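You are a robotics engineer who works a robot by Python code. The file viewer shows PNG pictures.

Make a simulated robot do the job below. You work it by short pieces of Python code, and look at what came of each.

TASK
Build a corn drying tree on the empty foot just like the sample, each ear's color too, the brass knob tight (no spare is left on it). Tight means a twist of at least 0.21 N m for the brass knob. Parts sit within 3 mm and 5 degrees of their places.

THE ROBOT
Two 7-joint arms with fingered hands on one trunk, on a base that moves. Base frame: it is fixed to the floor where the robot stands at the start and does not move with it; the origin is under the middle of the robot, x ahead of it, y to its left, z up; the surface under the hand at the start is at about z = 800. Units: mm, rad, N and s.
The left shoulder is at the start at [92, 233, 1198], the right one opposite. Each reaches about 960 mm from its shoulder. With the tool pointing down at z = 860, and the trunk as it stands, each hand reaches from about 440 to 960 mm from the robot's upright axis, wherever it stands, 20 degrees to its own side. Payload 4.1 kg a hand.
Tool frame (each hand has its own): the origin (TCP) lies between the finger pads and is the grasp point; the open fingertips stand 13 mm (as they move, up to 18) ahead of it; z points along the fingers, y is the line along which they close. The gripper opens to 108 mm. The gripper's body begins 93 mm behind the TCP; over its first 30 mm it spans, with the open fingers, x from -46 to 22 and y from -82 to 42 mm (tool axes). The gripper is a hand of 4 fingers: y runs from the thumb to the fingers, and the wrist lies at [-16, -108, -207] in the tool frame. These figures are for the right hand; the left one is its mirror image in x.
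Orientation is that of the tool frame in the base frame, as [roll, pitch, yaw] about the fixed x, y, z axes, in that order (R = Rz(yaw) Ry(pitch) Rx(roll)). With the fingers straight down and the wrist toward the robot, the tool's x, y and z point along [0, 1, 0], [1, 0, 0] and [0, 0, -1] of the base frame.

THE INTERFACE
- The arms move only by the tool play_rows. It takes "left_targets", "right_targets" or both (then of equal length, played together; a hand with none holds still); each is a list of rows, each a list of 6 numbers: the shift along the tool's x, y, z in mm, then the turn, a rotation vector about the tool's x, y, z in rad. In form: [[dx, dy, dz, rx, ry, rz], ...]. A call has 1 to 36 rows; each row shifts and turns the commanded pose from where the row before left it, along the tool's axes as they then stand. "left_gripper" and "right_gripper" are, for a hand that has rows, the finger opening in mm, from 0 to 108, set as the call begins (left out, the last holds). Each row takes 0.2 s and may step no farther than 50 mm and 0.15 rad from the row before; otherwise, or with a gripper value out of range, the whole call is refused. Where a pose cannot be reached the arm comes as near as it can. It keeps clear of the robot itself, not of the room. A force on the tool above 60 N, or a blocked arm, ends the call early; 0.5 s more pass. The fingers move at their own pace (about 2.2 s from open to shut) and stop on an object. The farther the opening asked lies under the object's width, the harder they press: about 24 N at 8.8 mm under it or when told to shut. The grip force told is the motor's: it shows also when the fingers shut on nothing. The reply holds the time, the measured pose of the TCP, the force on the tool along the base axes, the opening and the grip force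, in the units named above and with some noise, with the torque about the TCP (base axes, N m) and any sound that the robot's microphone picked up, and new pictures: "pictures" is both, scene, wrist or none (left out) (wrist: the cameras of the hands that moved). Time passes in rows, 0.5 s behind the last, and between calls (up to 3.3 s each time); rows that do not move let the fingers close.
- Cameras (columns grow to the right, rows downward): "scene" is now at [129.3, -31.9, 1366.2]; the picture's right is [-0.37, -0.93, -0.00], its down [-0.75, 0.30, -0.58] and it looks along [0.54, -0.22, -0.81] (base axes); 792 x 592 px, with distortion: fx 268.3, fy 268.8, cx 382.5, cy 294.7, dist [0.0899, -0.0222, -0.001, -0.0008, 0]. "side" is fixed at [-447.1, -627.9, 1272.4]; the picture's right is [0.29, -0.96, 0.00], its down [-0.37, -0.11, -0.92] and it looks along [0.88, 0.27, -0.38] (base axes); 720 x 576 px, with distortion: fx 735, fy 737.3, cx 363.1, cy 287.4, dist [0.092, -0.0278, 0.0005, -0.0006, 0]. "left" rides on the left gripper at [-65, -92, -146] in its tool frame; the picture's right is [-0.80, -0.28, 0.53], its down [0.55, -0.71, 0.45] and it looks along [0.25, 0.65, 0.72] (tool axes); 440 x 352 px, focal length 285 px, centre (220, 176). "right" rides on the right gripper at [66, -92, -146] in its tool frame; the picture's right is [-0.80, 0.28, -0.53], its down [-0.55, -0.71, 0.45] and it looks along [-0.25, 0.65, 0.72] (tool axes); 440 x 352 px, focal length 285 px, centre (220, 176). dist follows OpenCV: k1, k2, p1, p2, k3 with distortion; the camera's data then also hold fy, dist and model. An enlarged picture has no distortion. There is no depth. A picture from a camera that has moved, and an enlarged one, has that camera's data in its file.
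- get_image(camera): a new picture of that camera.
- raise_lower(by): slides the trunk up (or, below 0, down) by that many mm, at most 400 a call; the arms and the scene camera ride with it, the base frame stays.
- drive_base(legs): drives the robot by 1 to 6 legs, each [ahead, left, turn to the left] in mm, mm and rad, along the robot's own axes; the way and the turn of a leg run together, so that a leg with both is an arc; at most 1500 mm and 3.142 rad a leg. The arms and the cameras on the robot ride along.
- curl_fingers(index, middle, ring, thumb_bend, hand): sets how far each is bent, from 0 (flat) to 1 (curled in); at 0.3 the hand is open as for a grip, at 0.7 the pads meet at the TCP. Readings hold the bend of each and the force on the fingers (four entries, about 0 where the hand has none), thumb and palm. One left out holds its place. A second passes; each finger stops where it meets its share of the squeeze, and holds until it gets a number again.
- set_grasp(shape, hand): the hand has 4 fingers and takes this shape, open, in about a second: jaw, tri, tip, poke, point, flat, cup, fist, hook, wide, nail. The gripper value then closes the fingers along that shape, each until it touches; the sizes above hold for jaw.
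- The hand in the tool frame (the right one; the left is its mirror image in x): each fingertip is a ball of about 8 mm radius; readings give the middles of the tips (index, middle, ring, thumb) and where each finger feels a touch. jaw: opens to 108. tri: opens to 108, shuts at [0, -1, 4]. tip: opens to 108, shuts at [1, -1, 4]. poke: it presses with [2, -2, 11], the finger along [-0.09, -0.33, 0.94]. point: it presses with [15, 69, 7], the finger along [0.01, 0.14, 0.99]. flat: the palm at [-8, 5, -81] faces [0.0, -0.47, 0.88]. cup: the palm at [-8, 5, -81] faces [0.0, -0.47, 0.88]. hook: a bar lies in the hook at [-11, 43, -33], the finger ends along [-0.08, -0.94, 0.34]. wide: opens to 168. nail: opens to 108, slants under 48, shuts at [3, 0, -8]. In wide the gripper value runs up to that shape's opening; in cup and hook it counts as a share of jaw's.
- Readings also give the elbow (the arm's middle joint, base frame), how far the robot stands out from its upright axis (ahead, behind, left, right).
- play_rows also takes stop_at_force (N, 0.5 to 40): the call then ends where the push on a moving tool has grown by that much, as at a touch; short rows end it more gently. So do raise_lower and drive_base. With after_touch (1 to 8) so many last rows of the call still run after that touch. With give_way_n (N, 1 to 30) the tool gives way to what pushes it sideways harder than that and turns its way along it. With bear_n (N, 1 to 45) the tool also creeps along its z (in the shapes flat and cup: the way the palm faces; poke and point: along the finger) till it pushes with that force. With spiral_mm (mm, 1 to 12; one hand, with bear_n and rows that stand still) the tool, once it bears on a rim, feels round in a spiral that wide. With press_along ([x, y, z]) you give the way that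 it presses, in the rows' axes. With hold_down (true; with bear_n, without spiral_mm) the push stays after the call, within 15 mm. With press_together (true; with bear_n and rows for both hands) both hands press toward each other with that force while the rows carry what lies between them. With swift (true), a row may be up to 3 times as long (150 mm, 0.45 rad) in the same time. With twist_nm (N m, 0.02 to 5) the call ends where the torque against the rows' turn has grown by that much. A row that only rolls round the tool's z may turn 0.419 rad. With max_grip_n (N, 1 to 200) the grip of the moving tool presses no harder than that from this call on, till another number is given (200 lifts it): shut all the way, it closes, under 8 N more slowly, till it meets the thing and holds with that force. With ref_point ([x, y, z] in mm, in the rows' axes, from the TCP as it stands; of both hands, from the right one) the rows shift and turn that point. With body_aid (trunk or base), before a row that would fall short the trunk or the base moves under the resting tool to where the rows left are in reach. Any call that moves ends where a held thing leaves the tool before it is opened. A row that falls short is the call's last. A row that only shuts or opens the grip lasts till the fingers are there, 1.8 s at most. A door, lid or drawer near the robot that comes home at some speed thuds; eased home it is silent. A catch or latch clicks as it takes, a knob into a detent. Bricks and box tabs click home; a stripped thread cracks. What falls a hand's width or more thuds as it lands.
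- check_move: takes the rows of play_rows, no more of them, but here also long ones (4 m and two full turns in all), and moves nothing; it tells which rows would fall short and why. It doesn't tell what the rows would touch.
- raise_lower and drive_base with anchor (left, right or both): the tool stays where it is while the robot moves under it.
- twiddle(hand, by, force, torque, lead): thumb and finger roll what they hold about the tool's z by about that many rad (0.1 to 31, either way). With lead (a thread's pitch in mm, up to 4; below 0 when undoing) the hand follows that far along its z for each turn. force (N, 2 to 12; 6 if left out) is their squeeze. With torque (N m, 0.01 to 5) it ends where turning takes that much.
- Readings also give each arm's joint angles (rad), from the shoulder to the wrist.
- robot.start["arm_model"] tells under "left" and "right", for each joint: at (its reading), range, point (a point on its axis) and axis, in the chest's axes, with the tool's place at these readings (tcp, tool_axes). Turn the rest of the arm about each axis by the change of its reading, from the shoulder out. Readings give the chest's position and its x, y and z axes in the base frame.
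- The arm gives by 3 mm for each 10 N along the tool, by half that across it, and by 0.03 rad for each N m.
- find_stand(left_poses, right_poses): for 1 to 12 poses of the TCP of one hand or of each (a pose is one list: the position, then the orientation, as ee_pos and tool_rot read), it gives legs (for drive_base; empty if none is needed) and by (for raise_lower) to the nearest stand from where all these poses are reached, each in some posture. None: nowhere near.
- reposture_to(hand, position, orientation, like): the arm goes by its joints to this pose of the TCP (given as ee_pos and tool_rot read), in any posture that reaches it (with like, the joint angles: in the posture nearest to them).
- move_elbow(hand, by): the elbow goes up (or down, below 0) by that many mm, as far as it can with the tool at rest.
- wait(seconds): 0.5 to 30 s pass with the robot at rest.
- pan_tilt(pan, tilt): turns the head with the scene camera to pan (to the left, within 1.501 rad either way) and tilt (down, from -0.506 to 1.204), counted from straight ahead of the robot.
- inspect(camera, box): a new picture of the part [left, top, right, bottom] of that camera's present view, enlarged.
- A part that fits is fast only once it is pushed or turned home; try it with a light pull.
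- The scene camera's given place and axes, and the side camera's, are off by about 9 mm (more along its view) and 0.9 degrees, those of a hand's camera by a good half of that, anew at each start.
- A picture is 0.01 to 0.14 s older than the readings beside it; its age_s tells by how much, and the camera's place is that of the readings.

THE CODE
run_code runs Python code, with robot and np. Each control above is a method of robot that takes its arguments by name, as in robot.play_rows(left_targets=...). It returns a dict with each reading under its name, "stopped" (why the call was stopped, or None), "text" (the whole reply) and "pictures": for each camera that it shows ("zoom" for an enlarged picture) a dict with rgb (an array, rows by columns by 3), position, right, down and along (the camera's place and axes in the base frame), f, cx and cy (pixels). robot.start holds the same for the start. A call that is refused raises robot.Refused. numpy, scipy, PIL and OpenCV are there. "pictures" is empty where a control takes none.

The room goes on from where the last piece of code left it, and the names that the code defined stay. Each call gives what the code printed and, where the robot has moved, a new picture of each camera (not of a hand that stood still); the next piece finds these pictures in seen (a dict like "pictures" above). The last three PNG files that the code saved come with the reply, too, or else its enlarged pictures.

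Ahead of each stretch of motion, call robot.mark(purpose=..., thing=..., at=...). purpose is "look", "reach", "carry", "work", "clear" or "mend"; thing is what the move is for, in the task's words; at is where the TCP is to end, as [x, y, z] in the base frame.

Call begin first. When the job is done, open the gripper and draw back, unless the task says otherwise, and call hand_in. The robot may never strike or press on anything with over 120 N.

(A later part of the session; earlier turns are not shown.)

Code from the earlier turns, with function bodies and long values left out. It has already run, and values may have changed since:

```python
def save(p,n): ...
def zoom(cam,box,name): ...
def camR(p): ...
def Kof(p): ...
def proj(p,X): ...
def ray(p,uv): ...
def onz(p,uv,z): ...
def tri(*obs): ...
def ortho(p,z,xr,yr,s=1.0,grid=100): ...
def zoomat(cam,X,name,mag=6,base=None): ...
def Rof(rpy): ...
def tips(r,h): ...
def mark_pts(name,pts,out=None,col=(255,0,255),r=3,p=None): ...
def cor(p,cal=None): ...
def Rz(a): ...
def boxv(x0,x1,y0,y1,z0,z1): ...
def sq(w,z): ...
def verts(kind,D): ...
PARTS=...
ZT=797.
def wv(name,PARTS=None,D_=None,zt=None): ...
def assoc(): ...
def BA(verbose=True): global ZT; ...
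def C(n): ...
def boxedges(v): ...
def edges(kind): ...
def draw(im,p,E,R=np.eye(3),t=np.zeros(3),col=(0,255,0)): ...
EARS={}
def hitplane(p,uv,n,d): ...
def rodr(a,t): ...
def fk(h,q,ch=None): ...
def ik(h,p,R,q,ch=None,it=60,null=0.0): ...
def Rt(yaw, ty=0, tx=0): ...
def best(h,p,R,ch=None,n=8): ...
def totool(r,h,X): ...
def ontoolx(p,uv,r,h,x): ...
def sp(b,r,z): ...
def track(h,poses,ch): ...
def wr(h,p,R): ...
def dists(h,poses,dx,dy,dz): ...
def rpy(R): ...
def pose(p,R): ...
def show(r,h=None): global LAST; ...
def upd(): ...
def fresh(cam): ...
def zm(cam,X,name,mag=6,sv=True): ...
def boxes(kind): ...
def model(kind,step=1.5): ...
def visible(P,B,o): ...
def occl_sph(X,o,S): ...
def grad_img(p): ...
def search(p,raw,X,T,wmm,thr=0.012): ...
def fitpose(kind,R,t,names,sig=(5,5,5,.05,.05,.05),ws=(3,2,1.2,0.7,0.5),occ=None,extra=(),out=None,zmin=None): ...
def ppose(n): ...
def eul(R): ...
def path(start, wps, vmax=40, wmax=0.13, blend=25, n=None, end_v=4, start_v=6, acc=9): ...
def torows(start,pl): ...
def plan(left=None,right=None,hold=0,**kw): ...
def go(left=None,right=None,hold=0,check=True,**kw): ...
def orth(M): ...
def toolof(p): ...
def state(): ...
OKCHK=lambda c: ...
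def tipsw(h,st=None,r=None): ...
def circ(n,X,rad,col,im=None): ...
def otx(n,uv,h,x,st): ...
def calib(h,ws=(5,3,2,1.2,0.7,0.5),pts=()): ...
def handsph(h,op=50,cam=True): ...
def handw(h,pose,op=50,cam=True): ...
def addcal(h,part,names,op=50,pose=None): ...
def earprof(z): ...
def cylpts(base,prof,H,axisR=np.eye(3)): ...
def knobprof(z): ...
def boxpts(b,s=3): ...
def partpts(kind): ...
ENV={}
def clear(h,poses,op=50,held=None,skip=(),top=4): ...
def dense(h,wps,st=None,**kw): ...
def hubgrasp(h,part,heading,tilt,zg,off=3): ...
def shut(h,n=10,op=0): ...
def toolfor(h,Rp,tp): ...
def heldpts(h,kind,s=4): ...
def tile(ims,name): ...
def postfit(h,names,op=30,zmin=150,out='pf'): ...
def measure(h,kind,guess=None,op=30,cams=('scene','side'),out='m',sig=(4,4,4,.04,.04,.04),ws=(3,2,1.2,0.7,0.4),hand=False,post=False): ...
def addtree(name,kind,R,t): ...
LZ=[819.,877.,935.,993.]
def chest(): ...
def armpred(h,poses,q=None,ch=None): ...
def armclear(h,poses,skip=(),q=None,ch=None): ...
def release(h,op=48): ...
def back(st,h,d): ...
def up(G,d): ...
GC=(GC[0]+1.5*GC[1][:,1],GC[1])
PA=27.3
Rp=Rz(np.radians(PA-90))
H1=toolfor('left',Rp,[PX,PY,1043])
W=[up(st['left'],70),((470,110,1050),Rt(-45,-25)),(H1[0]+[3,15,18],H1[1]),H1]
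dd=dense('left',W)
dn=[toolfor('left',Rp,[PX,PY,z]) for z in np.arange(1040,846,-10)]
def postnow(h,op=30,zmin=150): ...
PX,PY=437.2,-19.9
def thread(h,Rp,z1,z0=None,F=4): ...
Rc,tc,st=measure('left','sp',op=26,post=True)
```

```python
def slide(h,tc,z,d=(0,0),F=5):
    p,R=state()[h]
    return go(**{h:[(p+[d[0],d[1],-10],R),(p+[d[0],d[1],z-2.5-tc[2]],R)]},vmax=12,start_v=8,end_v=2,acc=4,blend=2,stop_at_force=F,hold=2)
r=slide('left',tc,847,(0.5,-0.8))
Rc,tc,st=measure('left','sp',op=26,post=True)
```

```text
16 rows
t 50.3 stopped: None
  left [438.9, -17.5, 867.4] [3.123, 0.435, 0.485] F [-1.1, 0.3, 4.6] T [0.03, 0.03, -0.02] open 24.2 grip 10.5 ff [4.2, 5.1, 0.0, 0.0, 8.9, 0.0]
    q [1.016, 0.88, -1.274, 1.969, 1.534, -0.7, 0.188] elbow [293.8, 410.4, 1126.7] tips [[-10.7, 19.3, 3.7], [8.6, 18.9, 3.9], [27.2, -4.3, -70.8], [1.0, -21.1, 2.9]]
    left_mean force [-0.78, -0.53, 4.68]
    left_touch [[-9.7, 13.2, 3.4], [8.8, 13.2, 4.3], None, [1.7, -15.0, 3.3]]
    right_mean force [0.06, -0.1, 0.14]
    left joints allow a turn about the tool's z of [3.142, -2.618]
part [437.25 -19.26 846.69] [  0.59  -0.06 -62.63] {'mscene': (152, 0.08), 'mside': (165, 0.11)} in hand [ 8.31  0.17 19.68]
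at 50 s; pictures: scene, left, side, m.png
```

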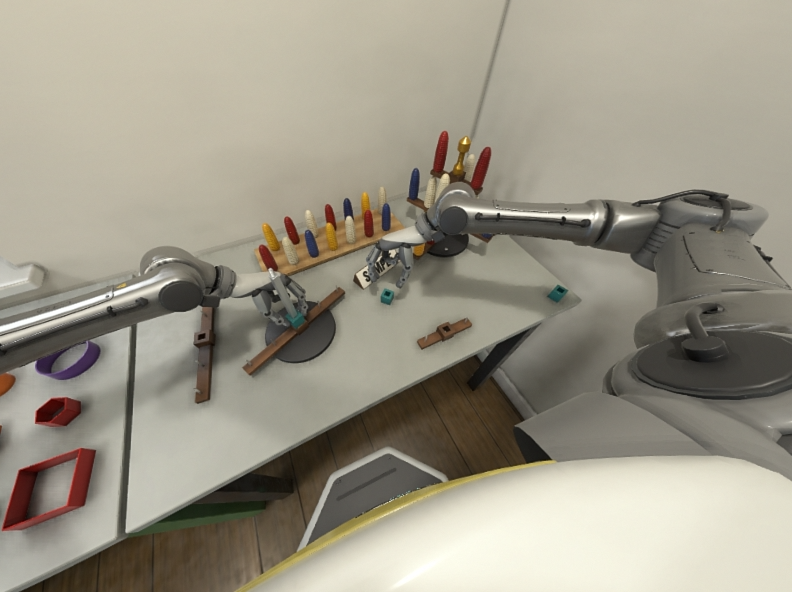

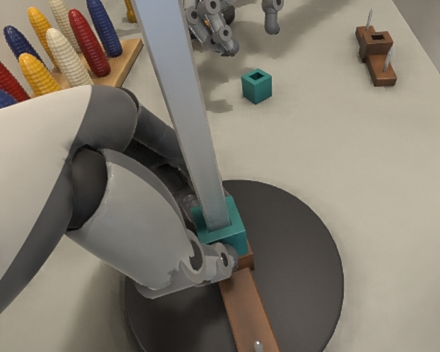

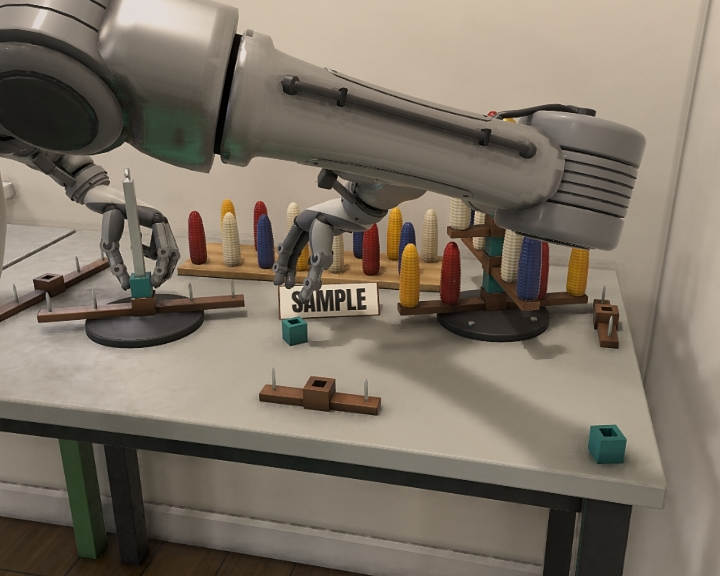

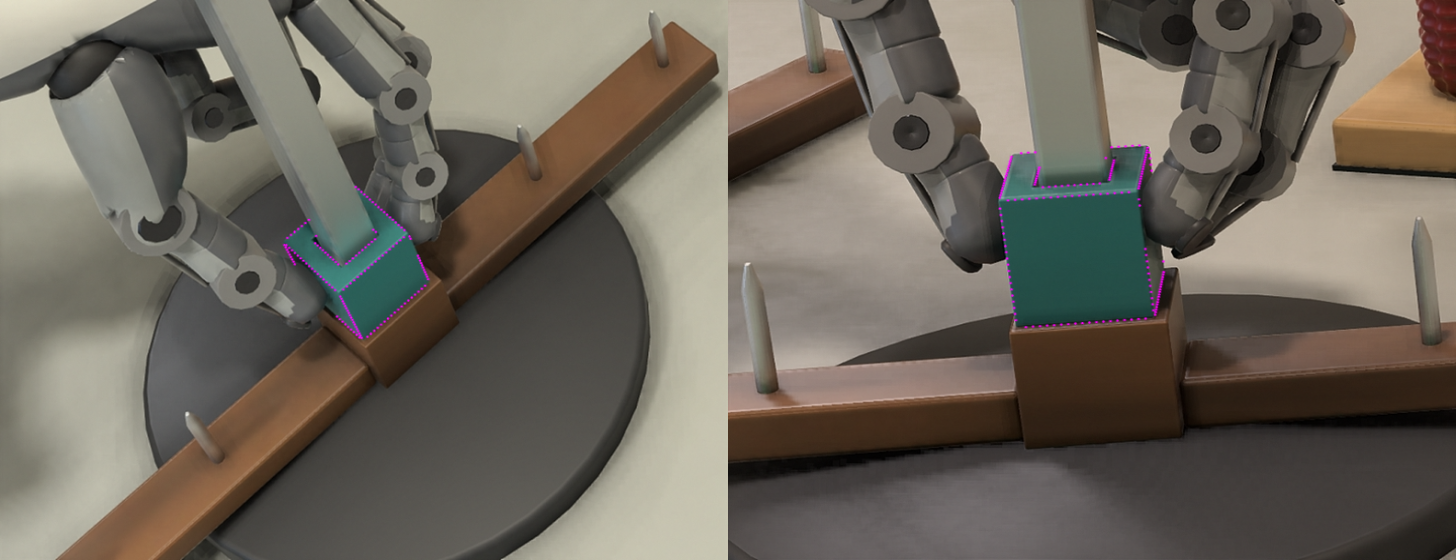

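```python
addtree('sp1','sp',Rz(np.radians(PA)),[PX,PY,846.8])
OFF=np.array([2.0,0.7,0.7])
def hubgrasp(h,part,heading,tilt,zg,off=3):
    k,x,y,a=PARTS[part];R=Rt(heading,tilt);d=R[:,0]*(1 if h=='right' else -1);d=d*[1,1,0];d/=np.linalg.norm(d)
    return np.array([x,y,ZT+zg])-off*d-OFF+1.0*R[:,1],R
G=hubgrasp('left','L2',-94,-25,21.5)
W=[back(st,'left',75),(G[0]+[8,-50,100],Rt(-85,-25)),up(G,55),G]
dd=dense('left',W);print(clear('left',dd,50),armclear('left',dd[::2]))
robot.mark(purpose='clear',thing='teal spacer',at=W[0][0].tolist())
release('left',50)
robot.mark(purpose='reach',thing='long crossbar',at=G[0].tolist())
r=go(left=W,blend=18)
print(state()['left'][0]-G[0])
```

```text
[(('hand', 'table'), (3.7, 41)), (('hand', 'L2'), (5.9, 41)), (('hand', 'Tsp1'), (9.6, 1)), (('hand', 'post'), (13.5, 0))] ([('post', (91, 0)), ('back', (134, 18)), ('L2', (142, 20))], 'margin', np.float64(0.53), 'err', np.float64(0.0), 'end q', array([ 0.99,  0.86, -1.08,  1.3 ,  2.08, -1.44, -1.01]), 'elbow', array([ 299.,  406., 1116.]))
12 rows
t 55.2 stopped: None
  left [498.3, 190.2, 818.8] [-3.139, 0.434, -0.071] F [-0.3, -0.2, 0.7] T [-0.01, 0.01, 0.06] open 49.7 grip 0.0 ff [0.0, 0.0, 0.0, 0.0, 0.1, 0.0]
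    q [0.976, 0.833, -1.068, 1.274, 2.054, -1.44, -1.028] elbow [295.2, 402.0, 1112.2] tips [[-10.4, 33.3, 3.9], [9.4, 33.0, 3.5], [26.7, -8.2, -60.5], [3.2, -33.4, 3.1]]
    left joints allow a turn about the tool's z of [0.873, -4.363]
[ 0.05 -0.88 -1.48]
at 55 s; pictures: scene, left, side
```

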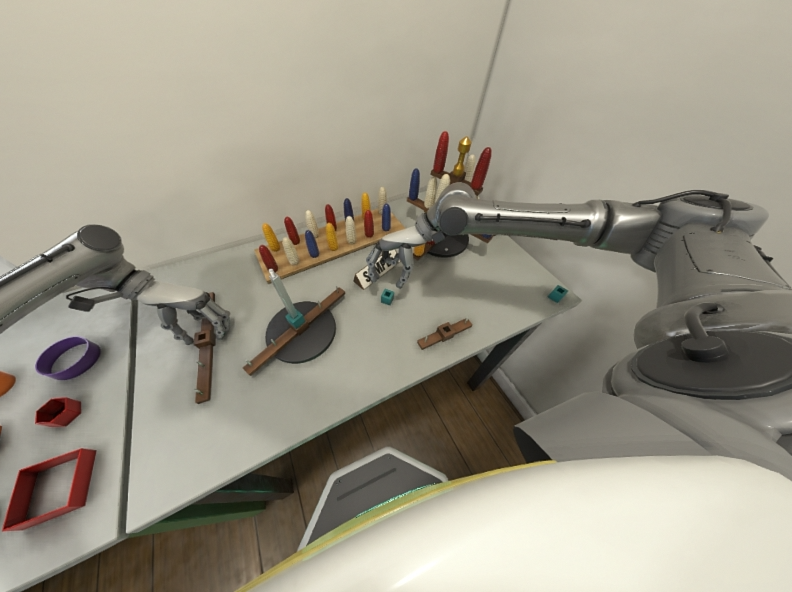

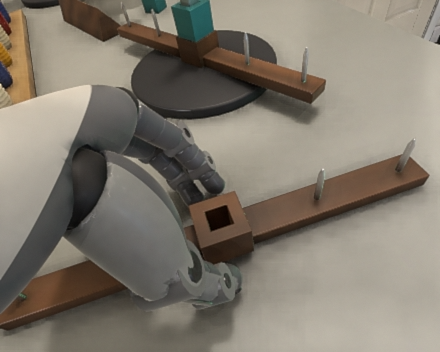

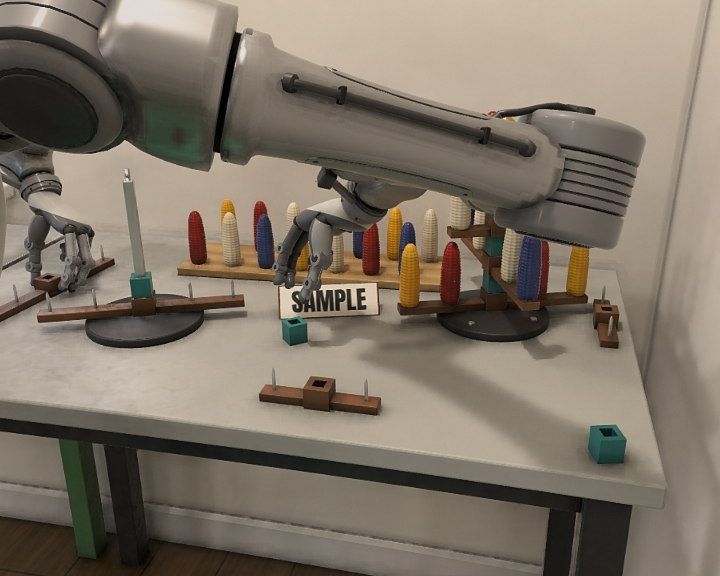

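```python
r=shut('left',12)
Rc,tc,st=measure('left','l',ppose('L2'),hand=True,out=None)
del ENV['L2']
Rp=Rz(np.radians(PA));H1=toolfor('left',Rp,[PX,PY,1043])
W=[up(st['left'],90),((480,150,1050),Rt(-80,-25)),(H1[0]+[3,20,22],H1[1]),H1]
dd=dense('left',W);print(clear('left',dd[3:],30,heldpts('left','l')),armclear('left',dd[::2]))
robot.mark(purpose='carry',thing='long crossbar',at=H1[0].tolist())
r=go(left=W)
Rc,tc,st=measure('left','l',post=True)
```

```text
t 57.0 stopped: None
  left [498.5, 190.1, 818.5] [-3.139, 0.432, -0.071] F [-0.7, 0.2, -0.1] T [0.0, 0.01, 0.0] open 26.8 grip 12.1 ff [5.5, 5.6, 0.1, 0.0, 11.0, 0.1]
    q [0.976, 0.833, -1.07, 1.276, 2.053, -1.438, -1.026] elbow [295.2, 402.0, 1112.2] tips [[-11.0, 19.9, 3.7], [9.0, 19.7, 3.6], [26.5, -7.0, -65.5], [1.1, -23.0, 2.3]]
    left_mean force [-0.21, 0.0, 0.13]
    left_touch [[-9.5, 14.9, 3.4], [9.4, 14.9, 4.4], None, [0.5, -17.1, 3.2]]
    right_mean force [-0.03, -0.11, 0.07]
    left joints allow a turn about the tool's z of [0.873, -4.363]
part [493.93 192.46 801.42] [ 0.15  0.04 -4.21] {'mscene': (303, 0.15), 'mside': (320, 0.21), 'mh': (37, 0.29)} in hand [ 6.09 -3.64 17.31]
[(('held', 'post'), (7.5, 49)), (('hand', 'post'), (15.8, 49)), (('held', 'table'), (32.4, 0)), (('hand', 'table'), (33.7, 0))] ([('back', (134, 0)), ('table', (150, 0)), ('rwall', (866, 26))], 'margin', np.float64(0.43), 'err', np.float64(0.0), 'end q', array([ 1.31,  1.01, -1.13,  2.09,  1.84, -0.88,  0.31]), 'elbow', array([ 313.,  421., 1242.]))
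14 rows
t 60.3 stopped: None
  left [443.9, -21.7, 1060.4] [-3.136, 0.433, 0.48] F [-0.5, 0.1, -0.9] T [-0.01, 0.02, -0.01] open 27.9 grip 11.9 ff [5.7, 5.4, 0.0, 0.0, 11.1, 0.1]
    q [1.344, 1.018, -1.147, 2.077, 1.862, -0.876, 0.302] elbow [308.8, 422.7, 1248.4] tips [[-11.0, 19.9, 3.7], [9.0, 19.7, 3.6], [27.1, -5.2, -71.0], [1.1, -23.0, 2.3]]
    left_touch [[-10.4, 15.4, 3.6], [8.7, 15.7, 3.6], None, [0.8, -16.7, 3.1]]
    left joints allow a turn about the tool's z of [3.142, -3.316]
part [ 439.07  -21.35 1043.07] [ 0.68 -1.09 26.8 ] {'mscene': (362, 0.08), 'mside': (274, 0.18)} in hand [ 5.48 -1.44 16.7 ]
at 60 s; pictures: scene, left, side, m.png
```

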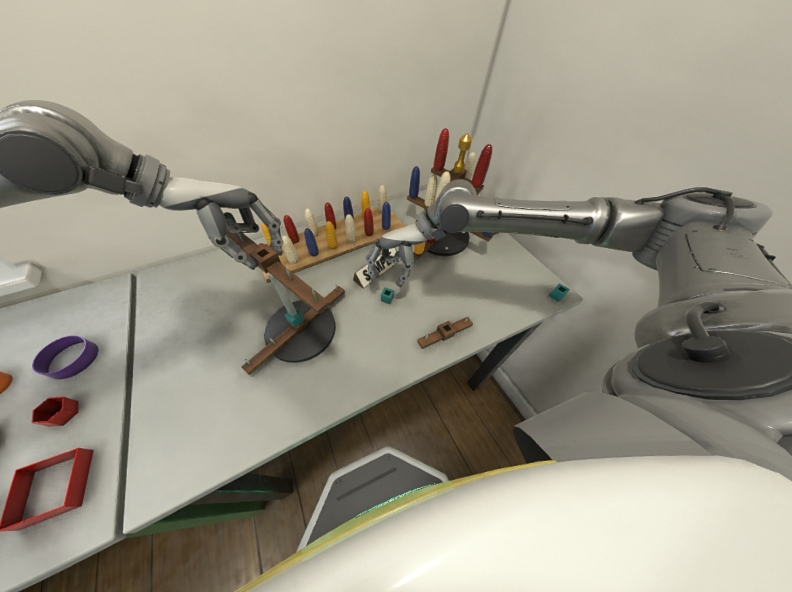

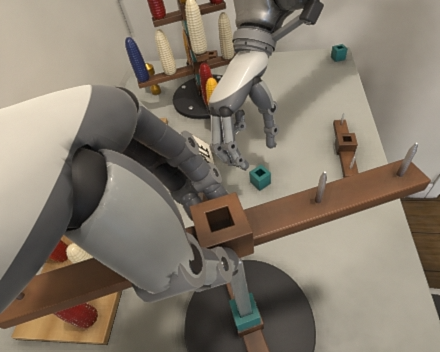

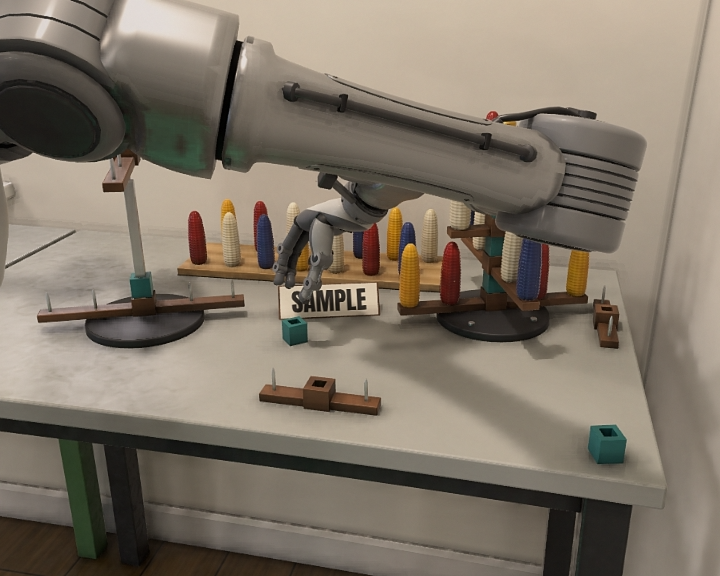

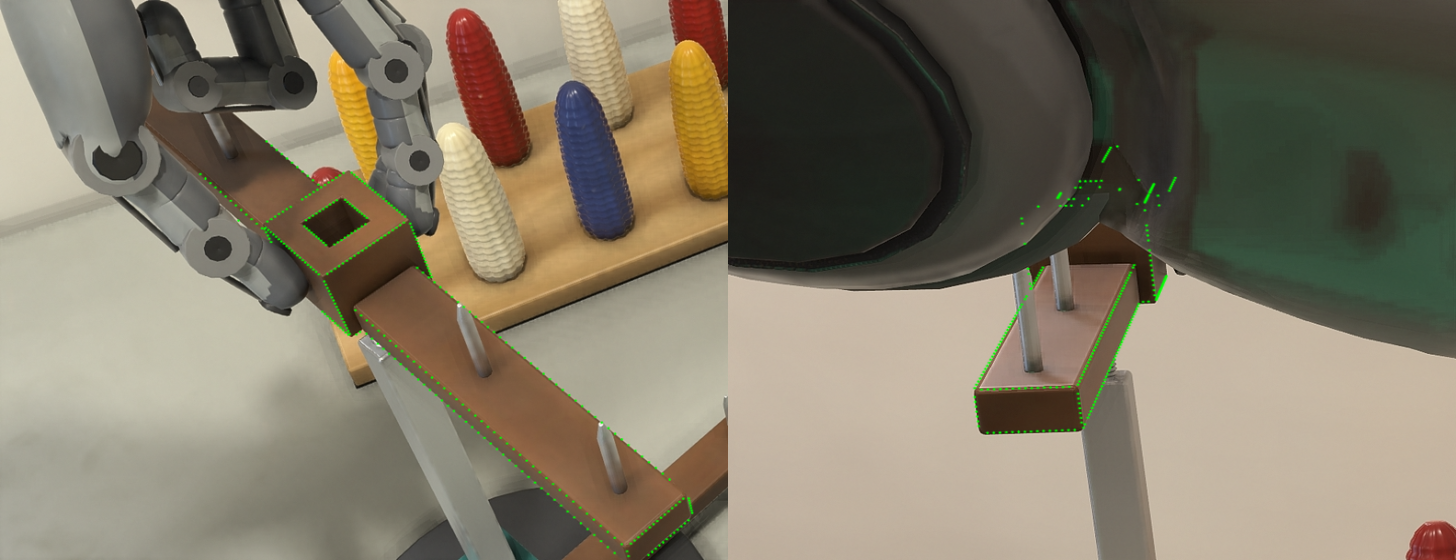

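```python
print(chest())
r=thread('left',Rp,990)
Rc,tc,st=measure('left','l',post=True)
```

```text
[ -79.9  -50.4 1218.3]
11 rows
t 63.0 stopped: None
  left [441.0, -20.6, 1006.6] [3.133, 0.451, 0.482] F [0.8, 1.3, -0.5] T [0.04, 0.01, -0.01] open 26.7 grip 11.8 ff [5.1, 4.8, 0.0, 0.0, 10.8, 0.1]
    q [1.248, 0.995, -1.187, 2.077, 1.777, -0.81, 0.279] elbow [303.2, 425.3, 1215.8] tips [[-11.0, 19.9, 3.7], [9.0, 19.7, 3.6], [27.1, -5.2, -71.0], [0.9, -24.9, 2.5]]
    left_touch [[-10.3, 14.7, 4.5], [8.4, 14.1, 4.1], None, [1.2, -18.3, 3.0]]
    left joints allow a turn about the tool's z of [3.142, -3.316]
part [437.45 -20.11 989.43] [-0.09  0.4  27.28] {'mscene': (382, 0.1), 'mside': (374, 0.13)} in hand [ 6.8  -0.88 17.68]
at 63 s; pictures: scene, left, side, m.png
```

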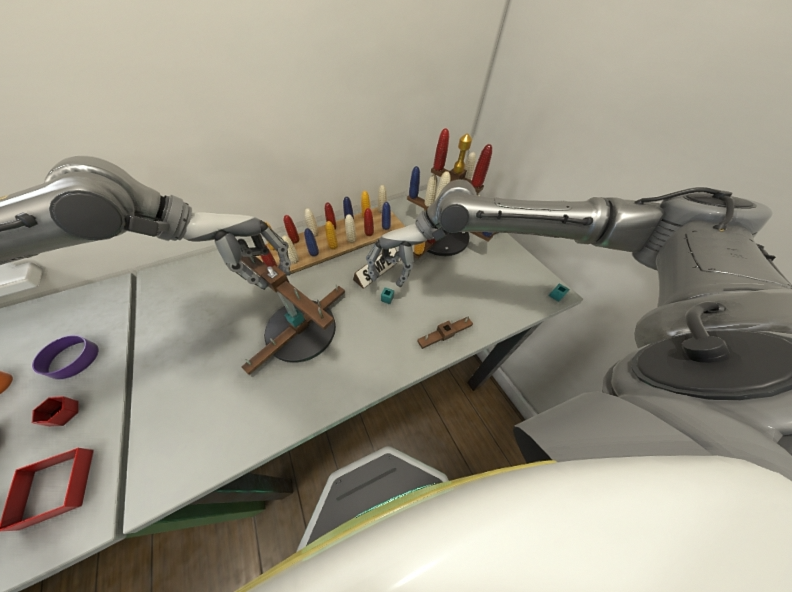

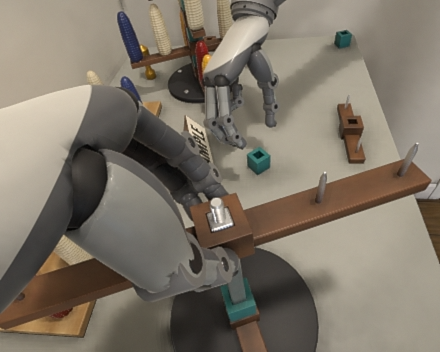

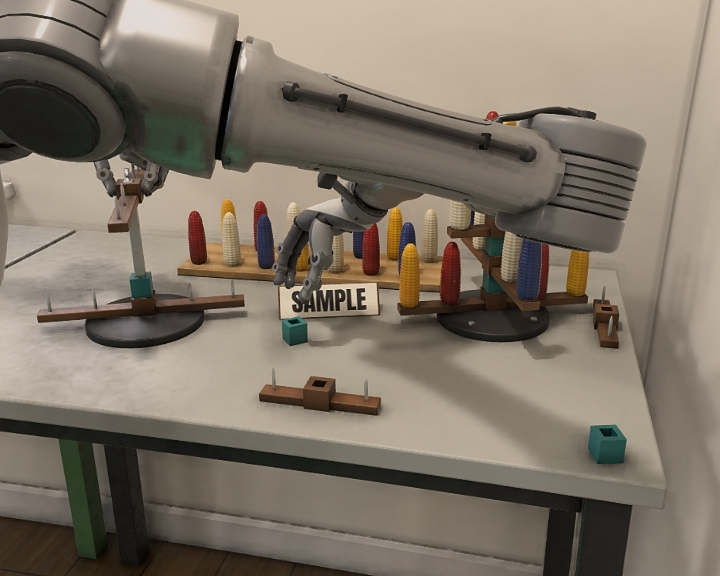

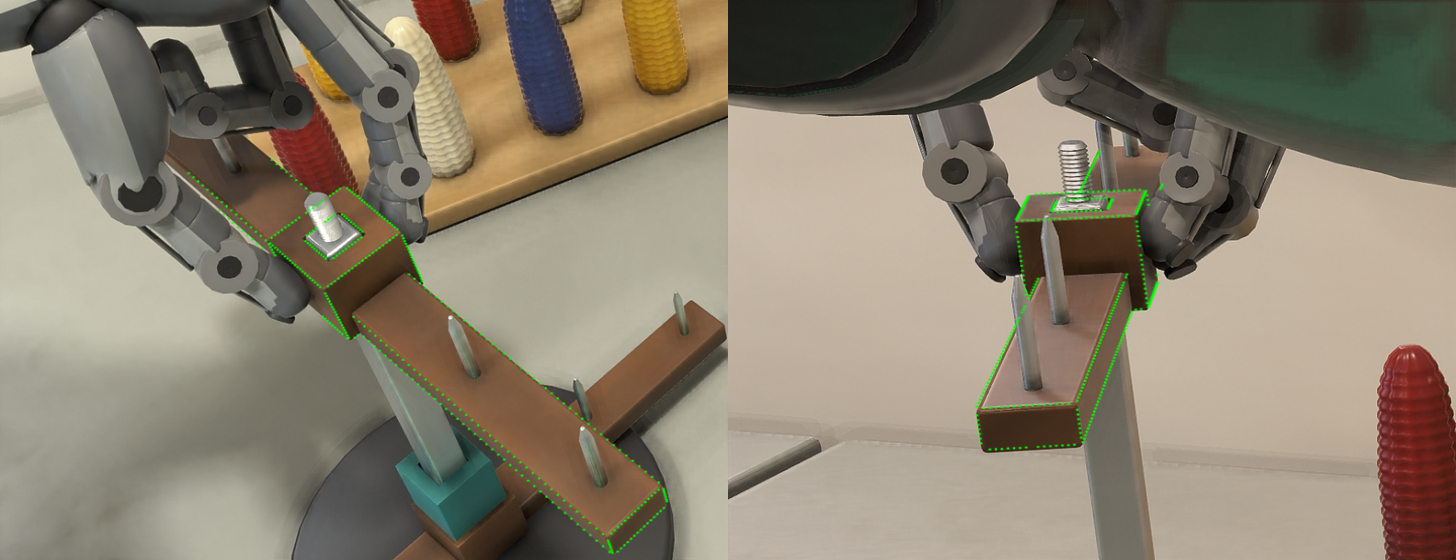

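```python
r=slide('left',tc,876.8,(0.3,0.3))
Rc,tc,st=measure('left','l',post=True)
addtree('bar2','l',Rz(np.radians(PA)),[PX,PY,876.8])
ZG=64
def earpose(base,heading,tilt=0,yo=1.5):
    R=Rt(heading,tilt);return np.array(base)+[0,0,ZG]-OFF+yo*R[:,1],R
def spot(level,b,r): return np.r_[sp(b,r,0)[:2],LZ[level]+11]
def opts(h,base,skip=(),heads=range(-100,101,20),op=46,tilt=0,q=None):
    for hd in heads:
        G=earpose(base,hd,tilt);ps=[up(G,z) for z in(50,35,20,10,0)]
        c=clear(h,ps,op,skip=skip,top=1)[0];a=armclear(h,dense(h,[ps[0],G],st=st)[::3],q=q)
        print('  ',hd,c,a[0][0],a[2],a[4],a[-1])
print('F0');opts('left',EARS['F0red'],('F0red',),range(-60,21,20))
print('B0');opts('left',EARS['B0yellow'],('B0yellow',),range(-60,21,20))
print('l68');opts('left',spot(0,PA+90,68),(),range(-20,61,20))
print('l130');opts('left',spot(0,PA+90,130),(),range(-80,81,20))
```

```text
13 rows
t 68.4 stopped: stopped in row 12 (left hand): the force on the tool changed by as much as was asked; the commanded pose now lies on the row's line, as far along as the tool got
  left [442.1, -19.6, 895.8] [3.135, 0.451, 0.483] F [-0.9, 1.1, 0.3] T [0.01, -0.01, 0.02] open 26.3 grip 11.8 ff [5.4, 5.1, 0.0, 0.0, 11.5, 0.0]
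    q [1.105, 0.909, -1.299, 1.988, 1.628, -0.698, 0.194] elbow [303.8, 414.5, 1152.0] tips [[-9.9, 18.4, 4.1], [10.3, 19.5, 4.3], [27.1, -5.2, -71.0], [0.9, -24.9, 2.5]]
    left_touch [[-9.8, 13.1, 3.6], [10.1, 14.1, 4.1], None, [1.0, -18.2, 2.9]]
    left joints allow a turn about the tool's z of [3.142, -3.491]
    stopped in row 12 (left hand) the force on the tool changed by as much as was asked; the commanded pose now lies on the row's line, as far along as the tool got
part [437.68 -19.83 876.8 ] [ 0.31  0.19 27.31] {'mscene': (353, 0.12), 'mside': (378, 0.12)} in hand [ 6.09 -2.56 16.27]
F0
   -60 (('hand', 'F1white'), (-2.4, 4)) ('post', (96, 0)) 0.53 0.0 [ 360.  329. 1166.]
   -40 (('hand', 'F1white'), (9.3, 4)) ('post', (95, 0)) 0.53 0.0 [ 355.  338. 1159.]
   -20 (('hand', 'B0yellow'), (14.1, 4)) ('post', (95, 0)) 0.52 0.0 [ 355.  330. 1144.]
   0 (('hand', 'B0yellow'), (20.2, 4)) ('post', (71, 16)) 0.52 0.0 [ 360.  308. 1131.]
   20 (('hand', 'B0yellow'), (25.6, 4)) ('post', (59, 20)) 0.5 0.0 [ 369.  277. 1131.]
B0
   -60 (('hand', 'B1red'), (-2.4, 4)) ('back', (55, 13)) 0.54 0.0 [ 385.  214. 1151.]
   -40 (('hand', 'B1red'), (9.3, 4)) ('back', (88, 13)) 0.53 0.1 [ 381.  248. 1154.]
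   -20 (('hand', 'back'), (16.3, 4)) ('post', (95, 0)) 0.53 0.0 [ 379.  250. 1146.]
   0 (('hand', 'back'), (14.7, 0)) ('post', (94, 0)) 0.53 0.0 [ 382.  235. 1147.]
   20 (('hand', 'back'), (19.8, 0)) ('post', (86, 20)) 0.52 0.0 [ 384.  199. 1144.]
l68
   -20 (('hand', 'Tbar2'), (5.4, 4)) ('post', (94, 0)) 0.03 0.0 [ 279.  431. 1106.]
   0 (('hand', 'Tbar2'), (19.0, 4)) ('post', (94, 1)) 0.02 0.0 [ 301.  396. 1092.]
   20 (('hand', 'Tbar1'), (31.1, 4)) ('post', (93, 1)) 0.0 0.0 [ 323.  358. 1089.]
   40 (('hand', 'Tbar1'), (31.1, 4)) ('post', (80, 25)) 0.0 0.0 [ 361.  319. 1151.]
   60 (('hand', 'post'), (26.0, 4)) ('post', (64, 29)) 0.0 4.4 [ 376.  290. 1179.]
l130
   -80 (('hand', 'Tbar1'), (30.0, 4)) ('post', (97, 0)) 0.1 0.0 [ 225.  501. 1193.]
   -60 (('hand', 'Tbar1'), (30.2, 4)) ('post', (97, 0)) 0.02 0.0 [ 210.  508. 1170.]
   -40 (('hand', 'Tbar1'), (30.4, 4)) ('post', (96, 0)) 0.0 0.0 [ 257.  478. 1248.]
   -20 (('hand', 'Tbar1'), (30.7, 4)) ('post', (95, 0)) 0.0 0.1 [ 320.  380. 1349.]
   0 (('hand', 'Tbar1'), (30.9, 4)) ('table', (32, 13)) 0.0 13.0 [143. 342. 895.]
   20 (('hand', 'Tbar1'), (30.9, 4)) ('table', (89, 15)) 0.0 25.5 [ 268.  407. 1049.]
   40 (('hand', 'Tbar1'), (30.8, 4)) ('post', (94, 0)) 0.0 20.7 [ 334.  374. 1149.]
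   60 (('hand', 'post'), (26.1, 4)) ('post', (87, 29)) 0.0 10.4 [ 354.  348. 1179.]
   80 (('hand', 'post'), (-6.3, 4)) ('post', (50, 33)) 0.0 85.9 [ 343.  366. 1170.]
at 68 s; pictures: scene, left, side, m.png
```

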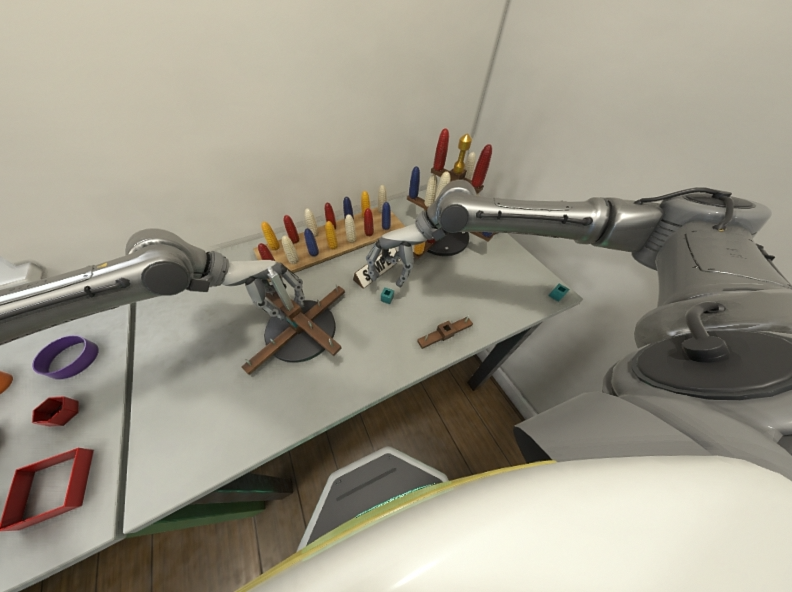

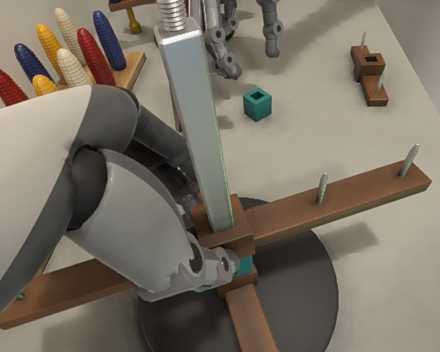

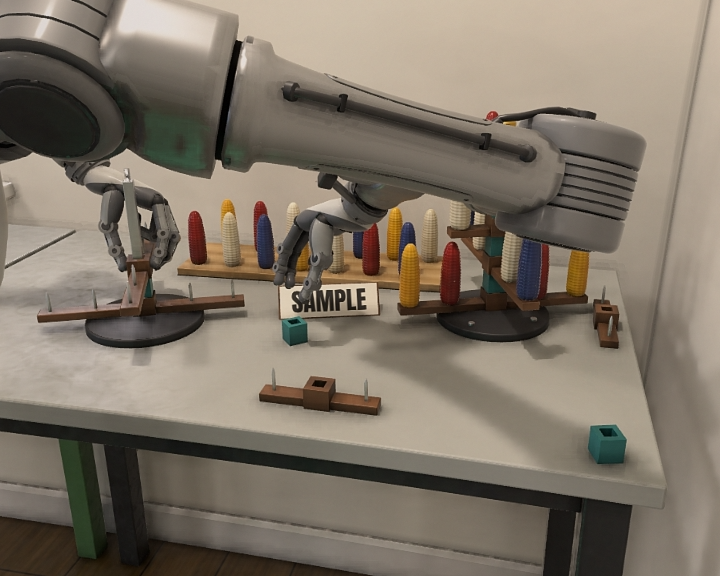

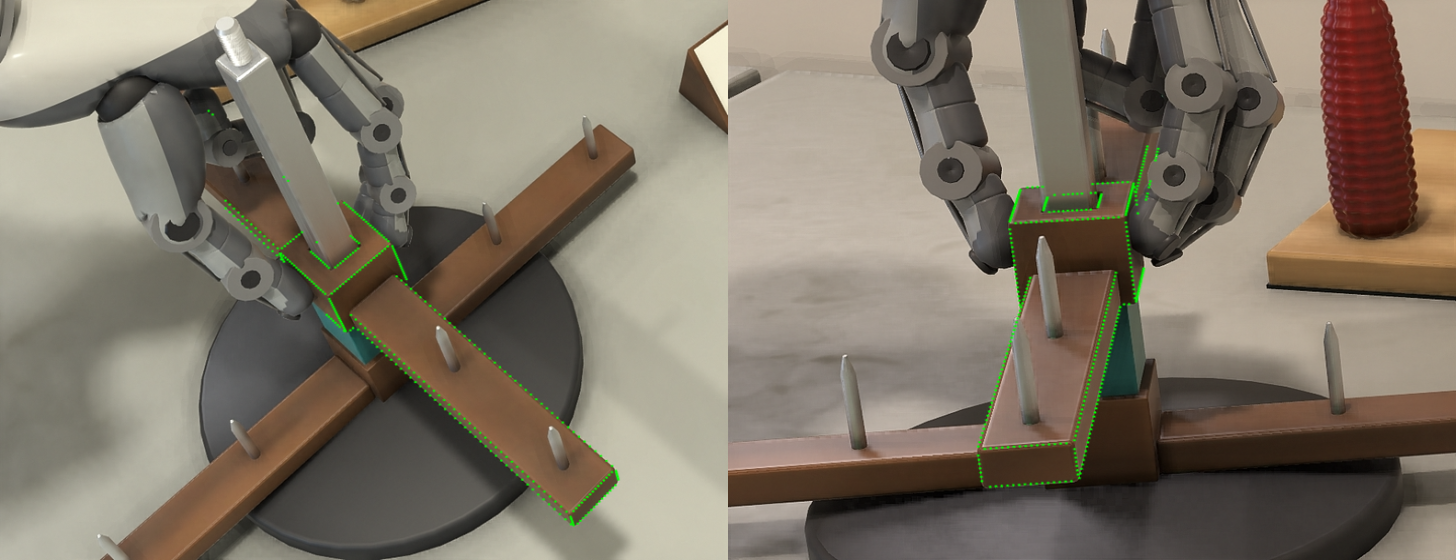

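```python
for tl in(-15,-25):
  print('tilt',tl)
  print('F0');opts('left',EARS['F0red'],('F0red',),range(-40,21,20),tilt=tl)
  print('B0');opts('left',EARS['B0yellow'],('B0yellow',),range(-40,21,20),tilt=tl)
  print('l68');opts('left',spot(0,PA+90,68),(),range(-40,21,10),tilt=tl)
  print('l130');opts('left',spot(0,PA+90,130),(),range(-80,-19,20),tilt=tl)
```

```text
tilt -15
F0
   -40 (('hand', 'F1white'), (11.5, 4)) ('post', (96, 0)) 0.53 0.0 [ 354.  340. 1158.]
   -20 (('hand', 'B0yellow'), (13.8, 4)) ('post', (96, 0)) 0.53 0.0 [ 341.  353. 1132.]
   0 (('hand', 'B0yellow'), (22.0, 4)) ('post', (95, 0)) 0.52 0.0 [ 337.  346. 1108.]
   20 (('hand', 'B0yellow'), (28.8, 4)) ('post', (54, 20)) 0.51 0.0 [ 339.  319. 1082.]
B0
   -40 (('hand', 'back'), (9.0, 0)) ('back', (52, 14)) 0.54 0.0 [ 383.  221. 1145.]
   -20 (('hand', 'back'), (12.4, 4)) ('back', (92, 13)) 0.53 0.1 [ 375.  267. 1142.]
   0 (('hand', 'back'), (14.0, 0)) ('post', (95, 0)) 0.53 0.0 [ 369.  275. 1127.]
   20 (('hand', 'back'), (22.4, 0)) ('post', (92, 20)) 0.52 0.0 [ 366.  251. 1102.]
l68
   -40 (('hand', 'Tbar2'), (1.3, 4)) ('post', (96, 0)) 0.13 0.0 [ 240.  477. 1129.]
   -30 (('hand', 'Tbar2'), (3.7, 4)) ('post', (95, 0)) 0.09 0.0 [ 233.  475. 1109.]
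   -20 (('hand', 'Tbar2'), (8.3, 4)) ('post', (95, 0)) 0.06 0.0 [ 233.  469. 1095.]
   -10 (('hand', 'Tbar2'), (14.8, 4)) ('post', (95, 0)) 0.03 0.0 [ 236.  458. 1078.]
   0 (('hand', 'Tbar2'), (20.6, 3)) ('post', (94, 0)) 0.0 0.0 [ 246.  443. 1066.]
   10 (('hand', 'Tbar2'), (26.0, 4)) ('post', (94, 0)) 0.0 0.0 [ 245.  418. 1029.]
   20 (('hand', 'Tbar1'), (30.6, 4)) ('post', (94, 0)) 0.0 0.0 [ 244.  395. 1004.]
l130
   -80 (('hand', 'Tbar1'), (28.8, 4)) ('post', (98, 0)) 0.27 0.1 [ 242.  488. 1189.]
   -60 (('hand', 'Tbar1'), (29.8, 4)) ('post', (98, 0)) 0.14 0.0 [ 215.  508. 1189.]
   -40 (('hand', 'Tbar1'), (30.2, 4)) ('post', (98, 0)) 0.05 0.0 [ 189.  518. 1159.]
   -20 (('hand', 'Tbar1'), (30.3, 4)) ('post', (96, 0)) 0.0 0.0 [ 222.  505. 1215.]
tilt -25
F0
   -40 (('hand', 'B0yellow'), (8.0, 4)) ('post', (97, 0)) 0.54 0.0 [ 353.  334. 1144.]
   -20 (('hand', 'B0yellow'), (14.2, 4)) ('post', (97, 0)) 0.53 0.0 [ 335.  361. 1125.]
   0 (('hand', 'B0yellow'), (22.9, 4)) ('post', (96, 0)) 0.52 0.0 [ 318.  363. 1083.]
   20 (('hand', 'B0yellow'), (30.8, 4)) ('post', (61, 20)) 0.51 0.0 [ 313.  338. 1048.]
B0
   -40 (('hand', 'back'), (0.4, 0)) ('back', (29, 13)) 0.33 7.8 [ 382.  161. 1137.]
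   -20 (('hand', 'back'), (10.1, 4)) ('back', (79, 14)) 0.54 0.0 [ 372.  270. 1135.]
   0 (('hand', 'back'), (13.6, 0)) ('post', (96, 0)) 0.53 0.0 [ 358.  293. 1108.]
   20 (('hand', 'F0red'), (16.6, 4)) ('Tbar2', (87, 20)) 0.52 0.0 [ 349.  276. 1072.]
l68
   -40 (('hand', 'Tbar2'), (2.4, 4)) ('post', (97, 0)) 0.19 0.0 [ 232.  486. 1141.]
   -30 (('hand', 'Tbar2'), (5.2, 4)) ('post', (96, 0)) 0.13 0.0 [ 218.  490. 1119.]
   -20 (('hand', 'Tbar2'), (10.4, 4)) ('post', (96, 0)) 0.08 0.0 [ 203.  485. 1082.]
   -10 (('hand', 'Tbar2'), (15.8, 4)) ('post', (95, 0)) 0.04 0.0 [ 197.  477. 1058.]
   0 (('hand', 'Tbar2'), (20.4, 4)) ('post', (95, 0)) 0.01 0.0 [ 200.  465. 1040.]
   10 (('hand', 'Tbar2'), (25.7, 3)) ('post', (95, 0)) 0.0 0.0 [176. 420. 967.]
   20 (('hand', 'Tbar1'), (30.0, 4)) ('table', (69, 20)) 0.0 0.0 [162. 387. 931.]
l130
   -80 (('hand', 'Tbar1'), (27.8, 4)) ('post', (99, 0)) 0.41 0.0 [ 252.  478. 1173.]
   -60 (('hand', 'Tbar1'), (29.4, 4)) ('post', (99, 0)) 0.25 0.0 [ 220.  504. 1187.]
   -40 (('hand', 'Tbar1'), (30.0, 4)) ('post', (99, 0)) 0.11 0.0 [ 184.  523. 1169.]
   -20 (('hand', 'Tbar1'), (30.1, 4)) ('post', (97, 0)) 0.01 0.0 [ 150.  526. 1113.]
at 68 s; pictures: none, as the robot has not moved
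```

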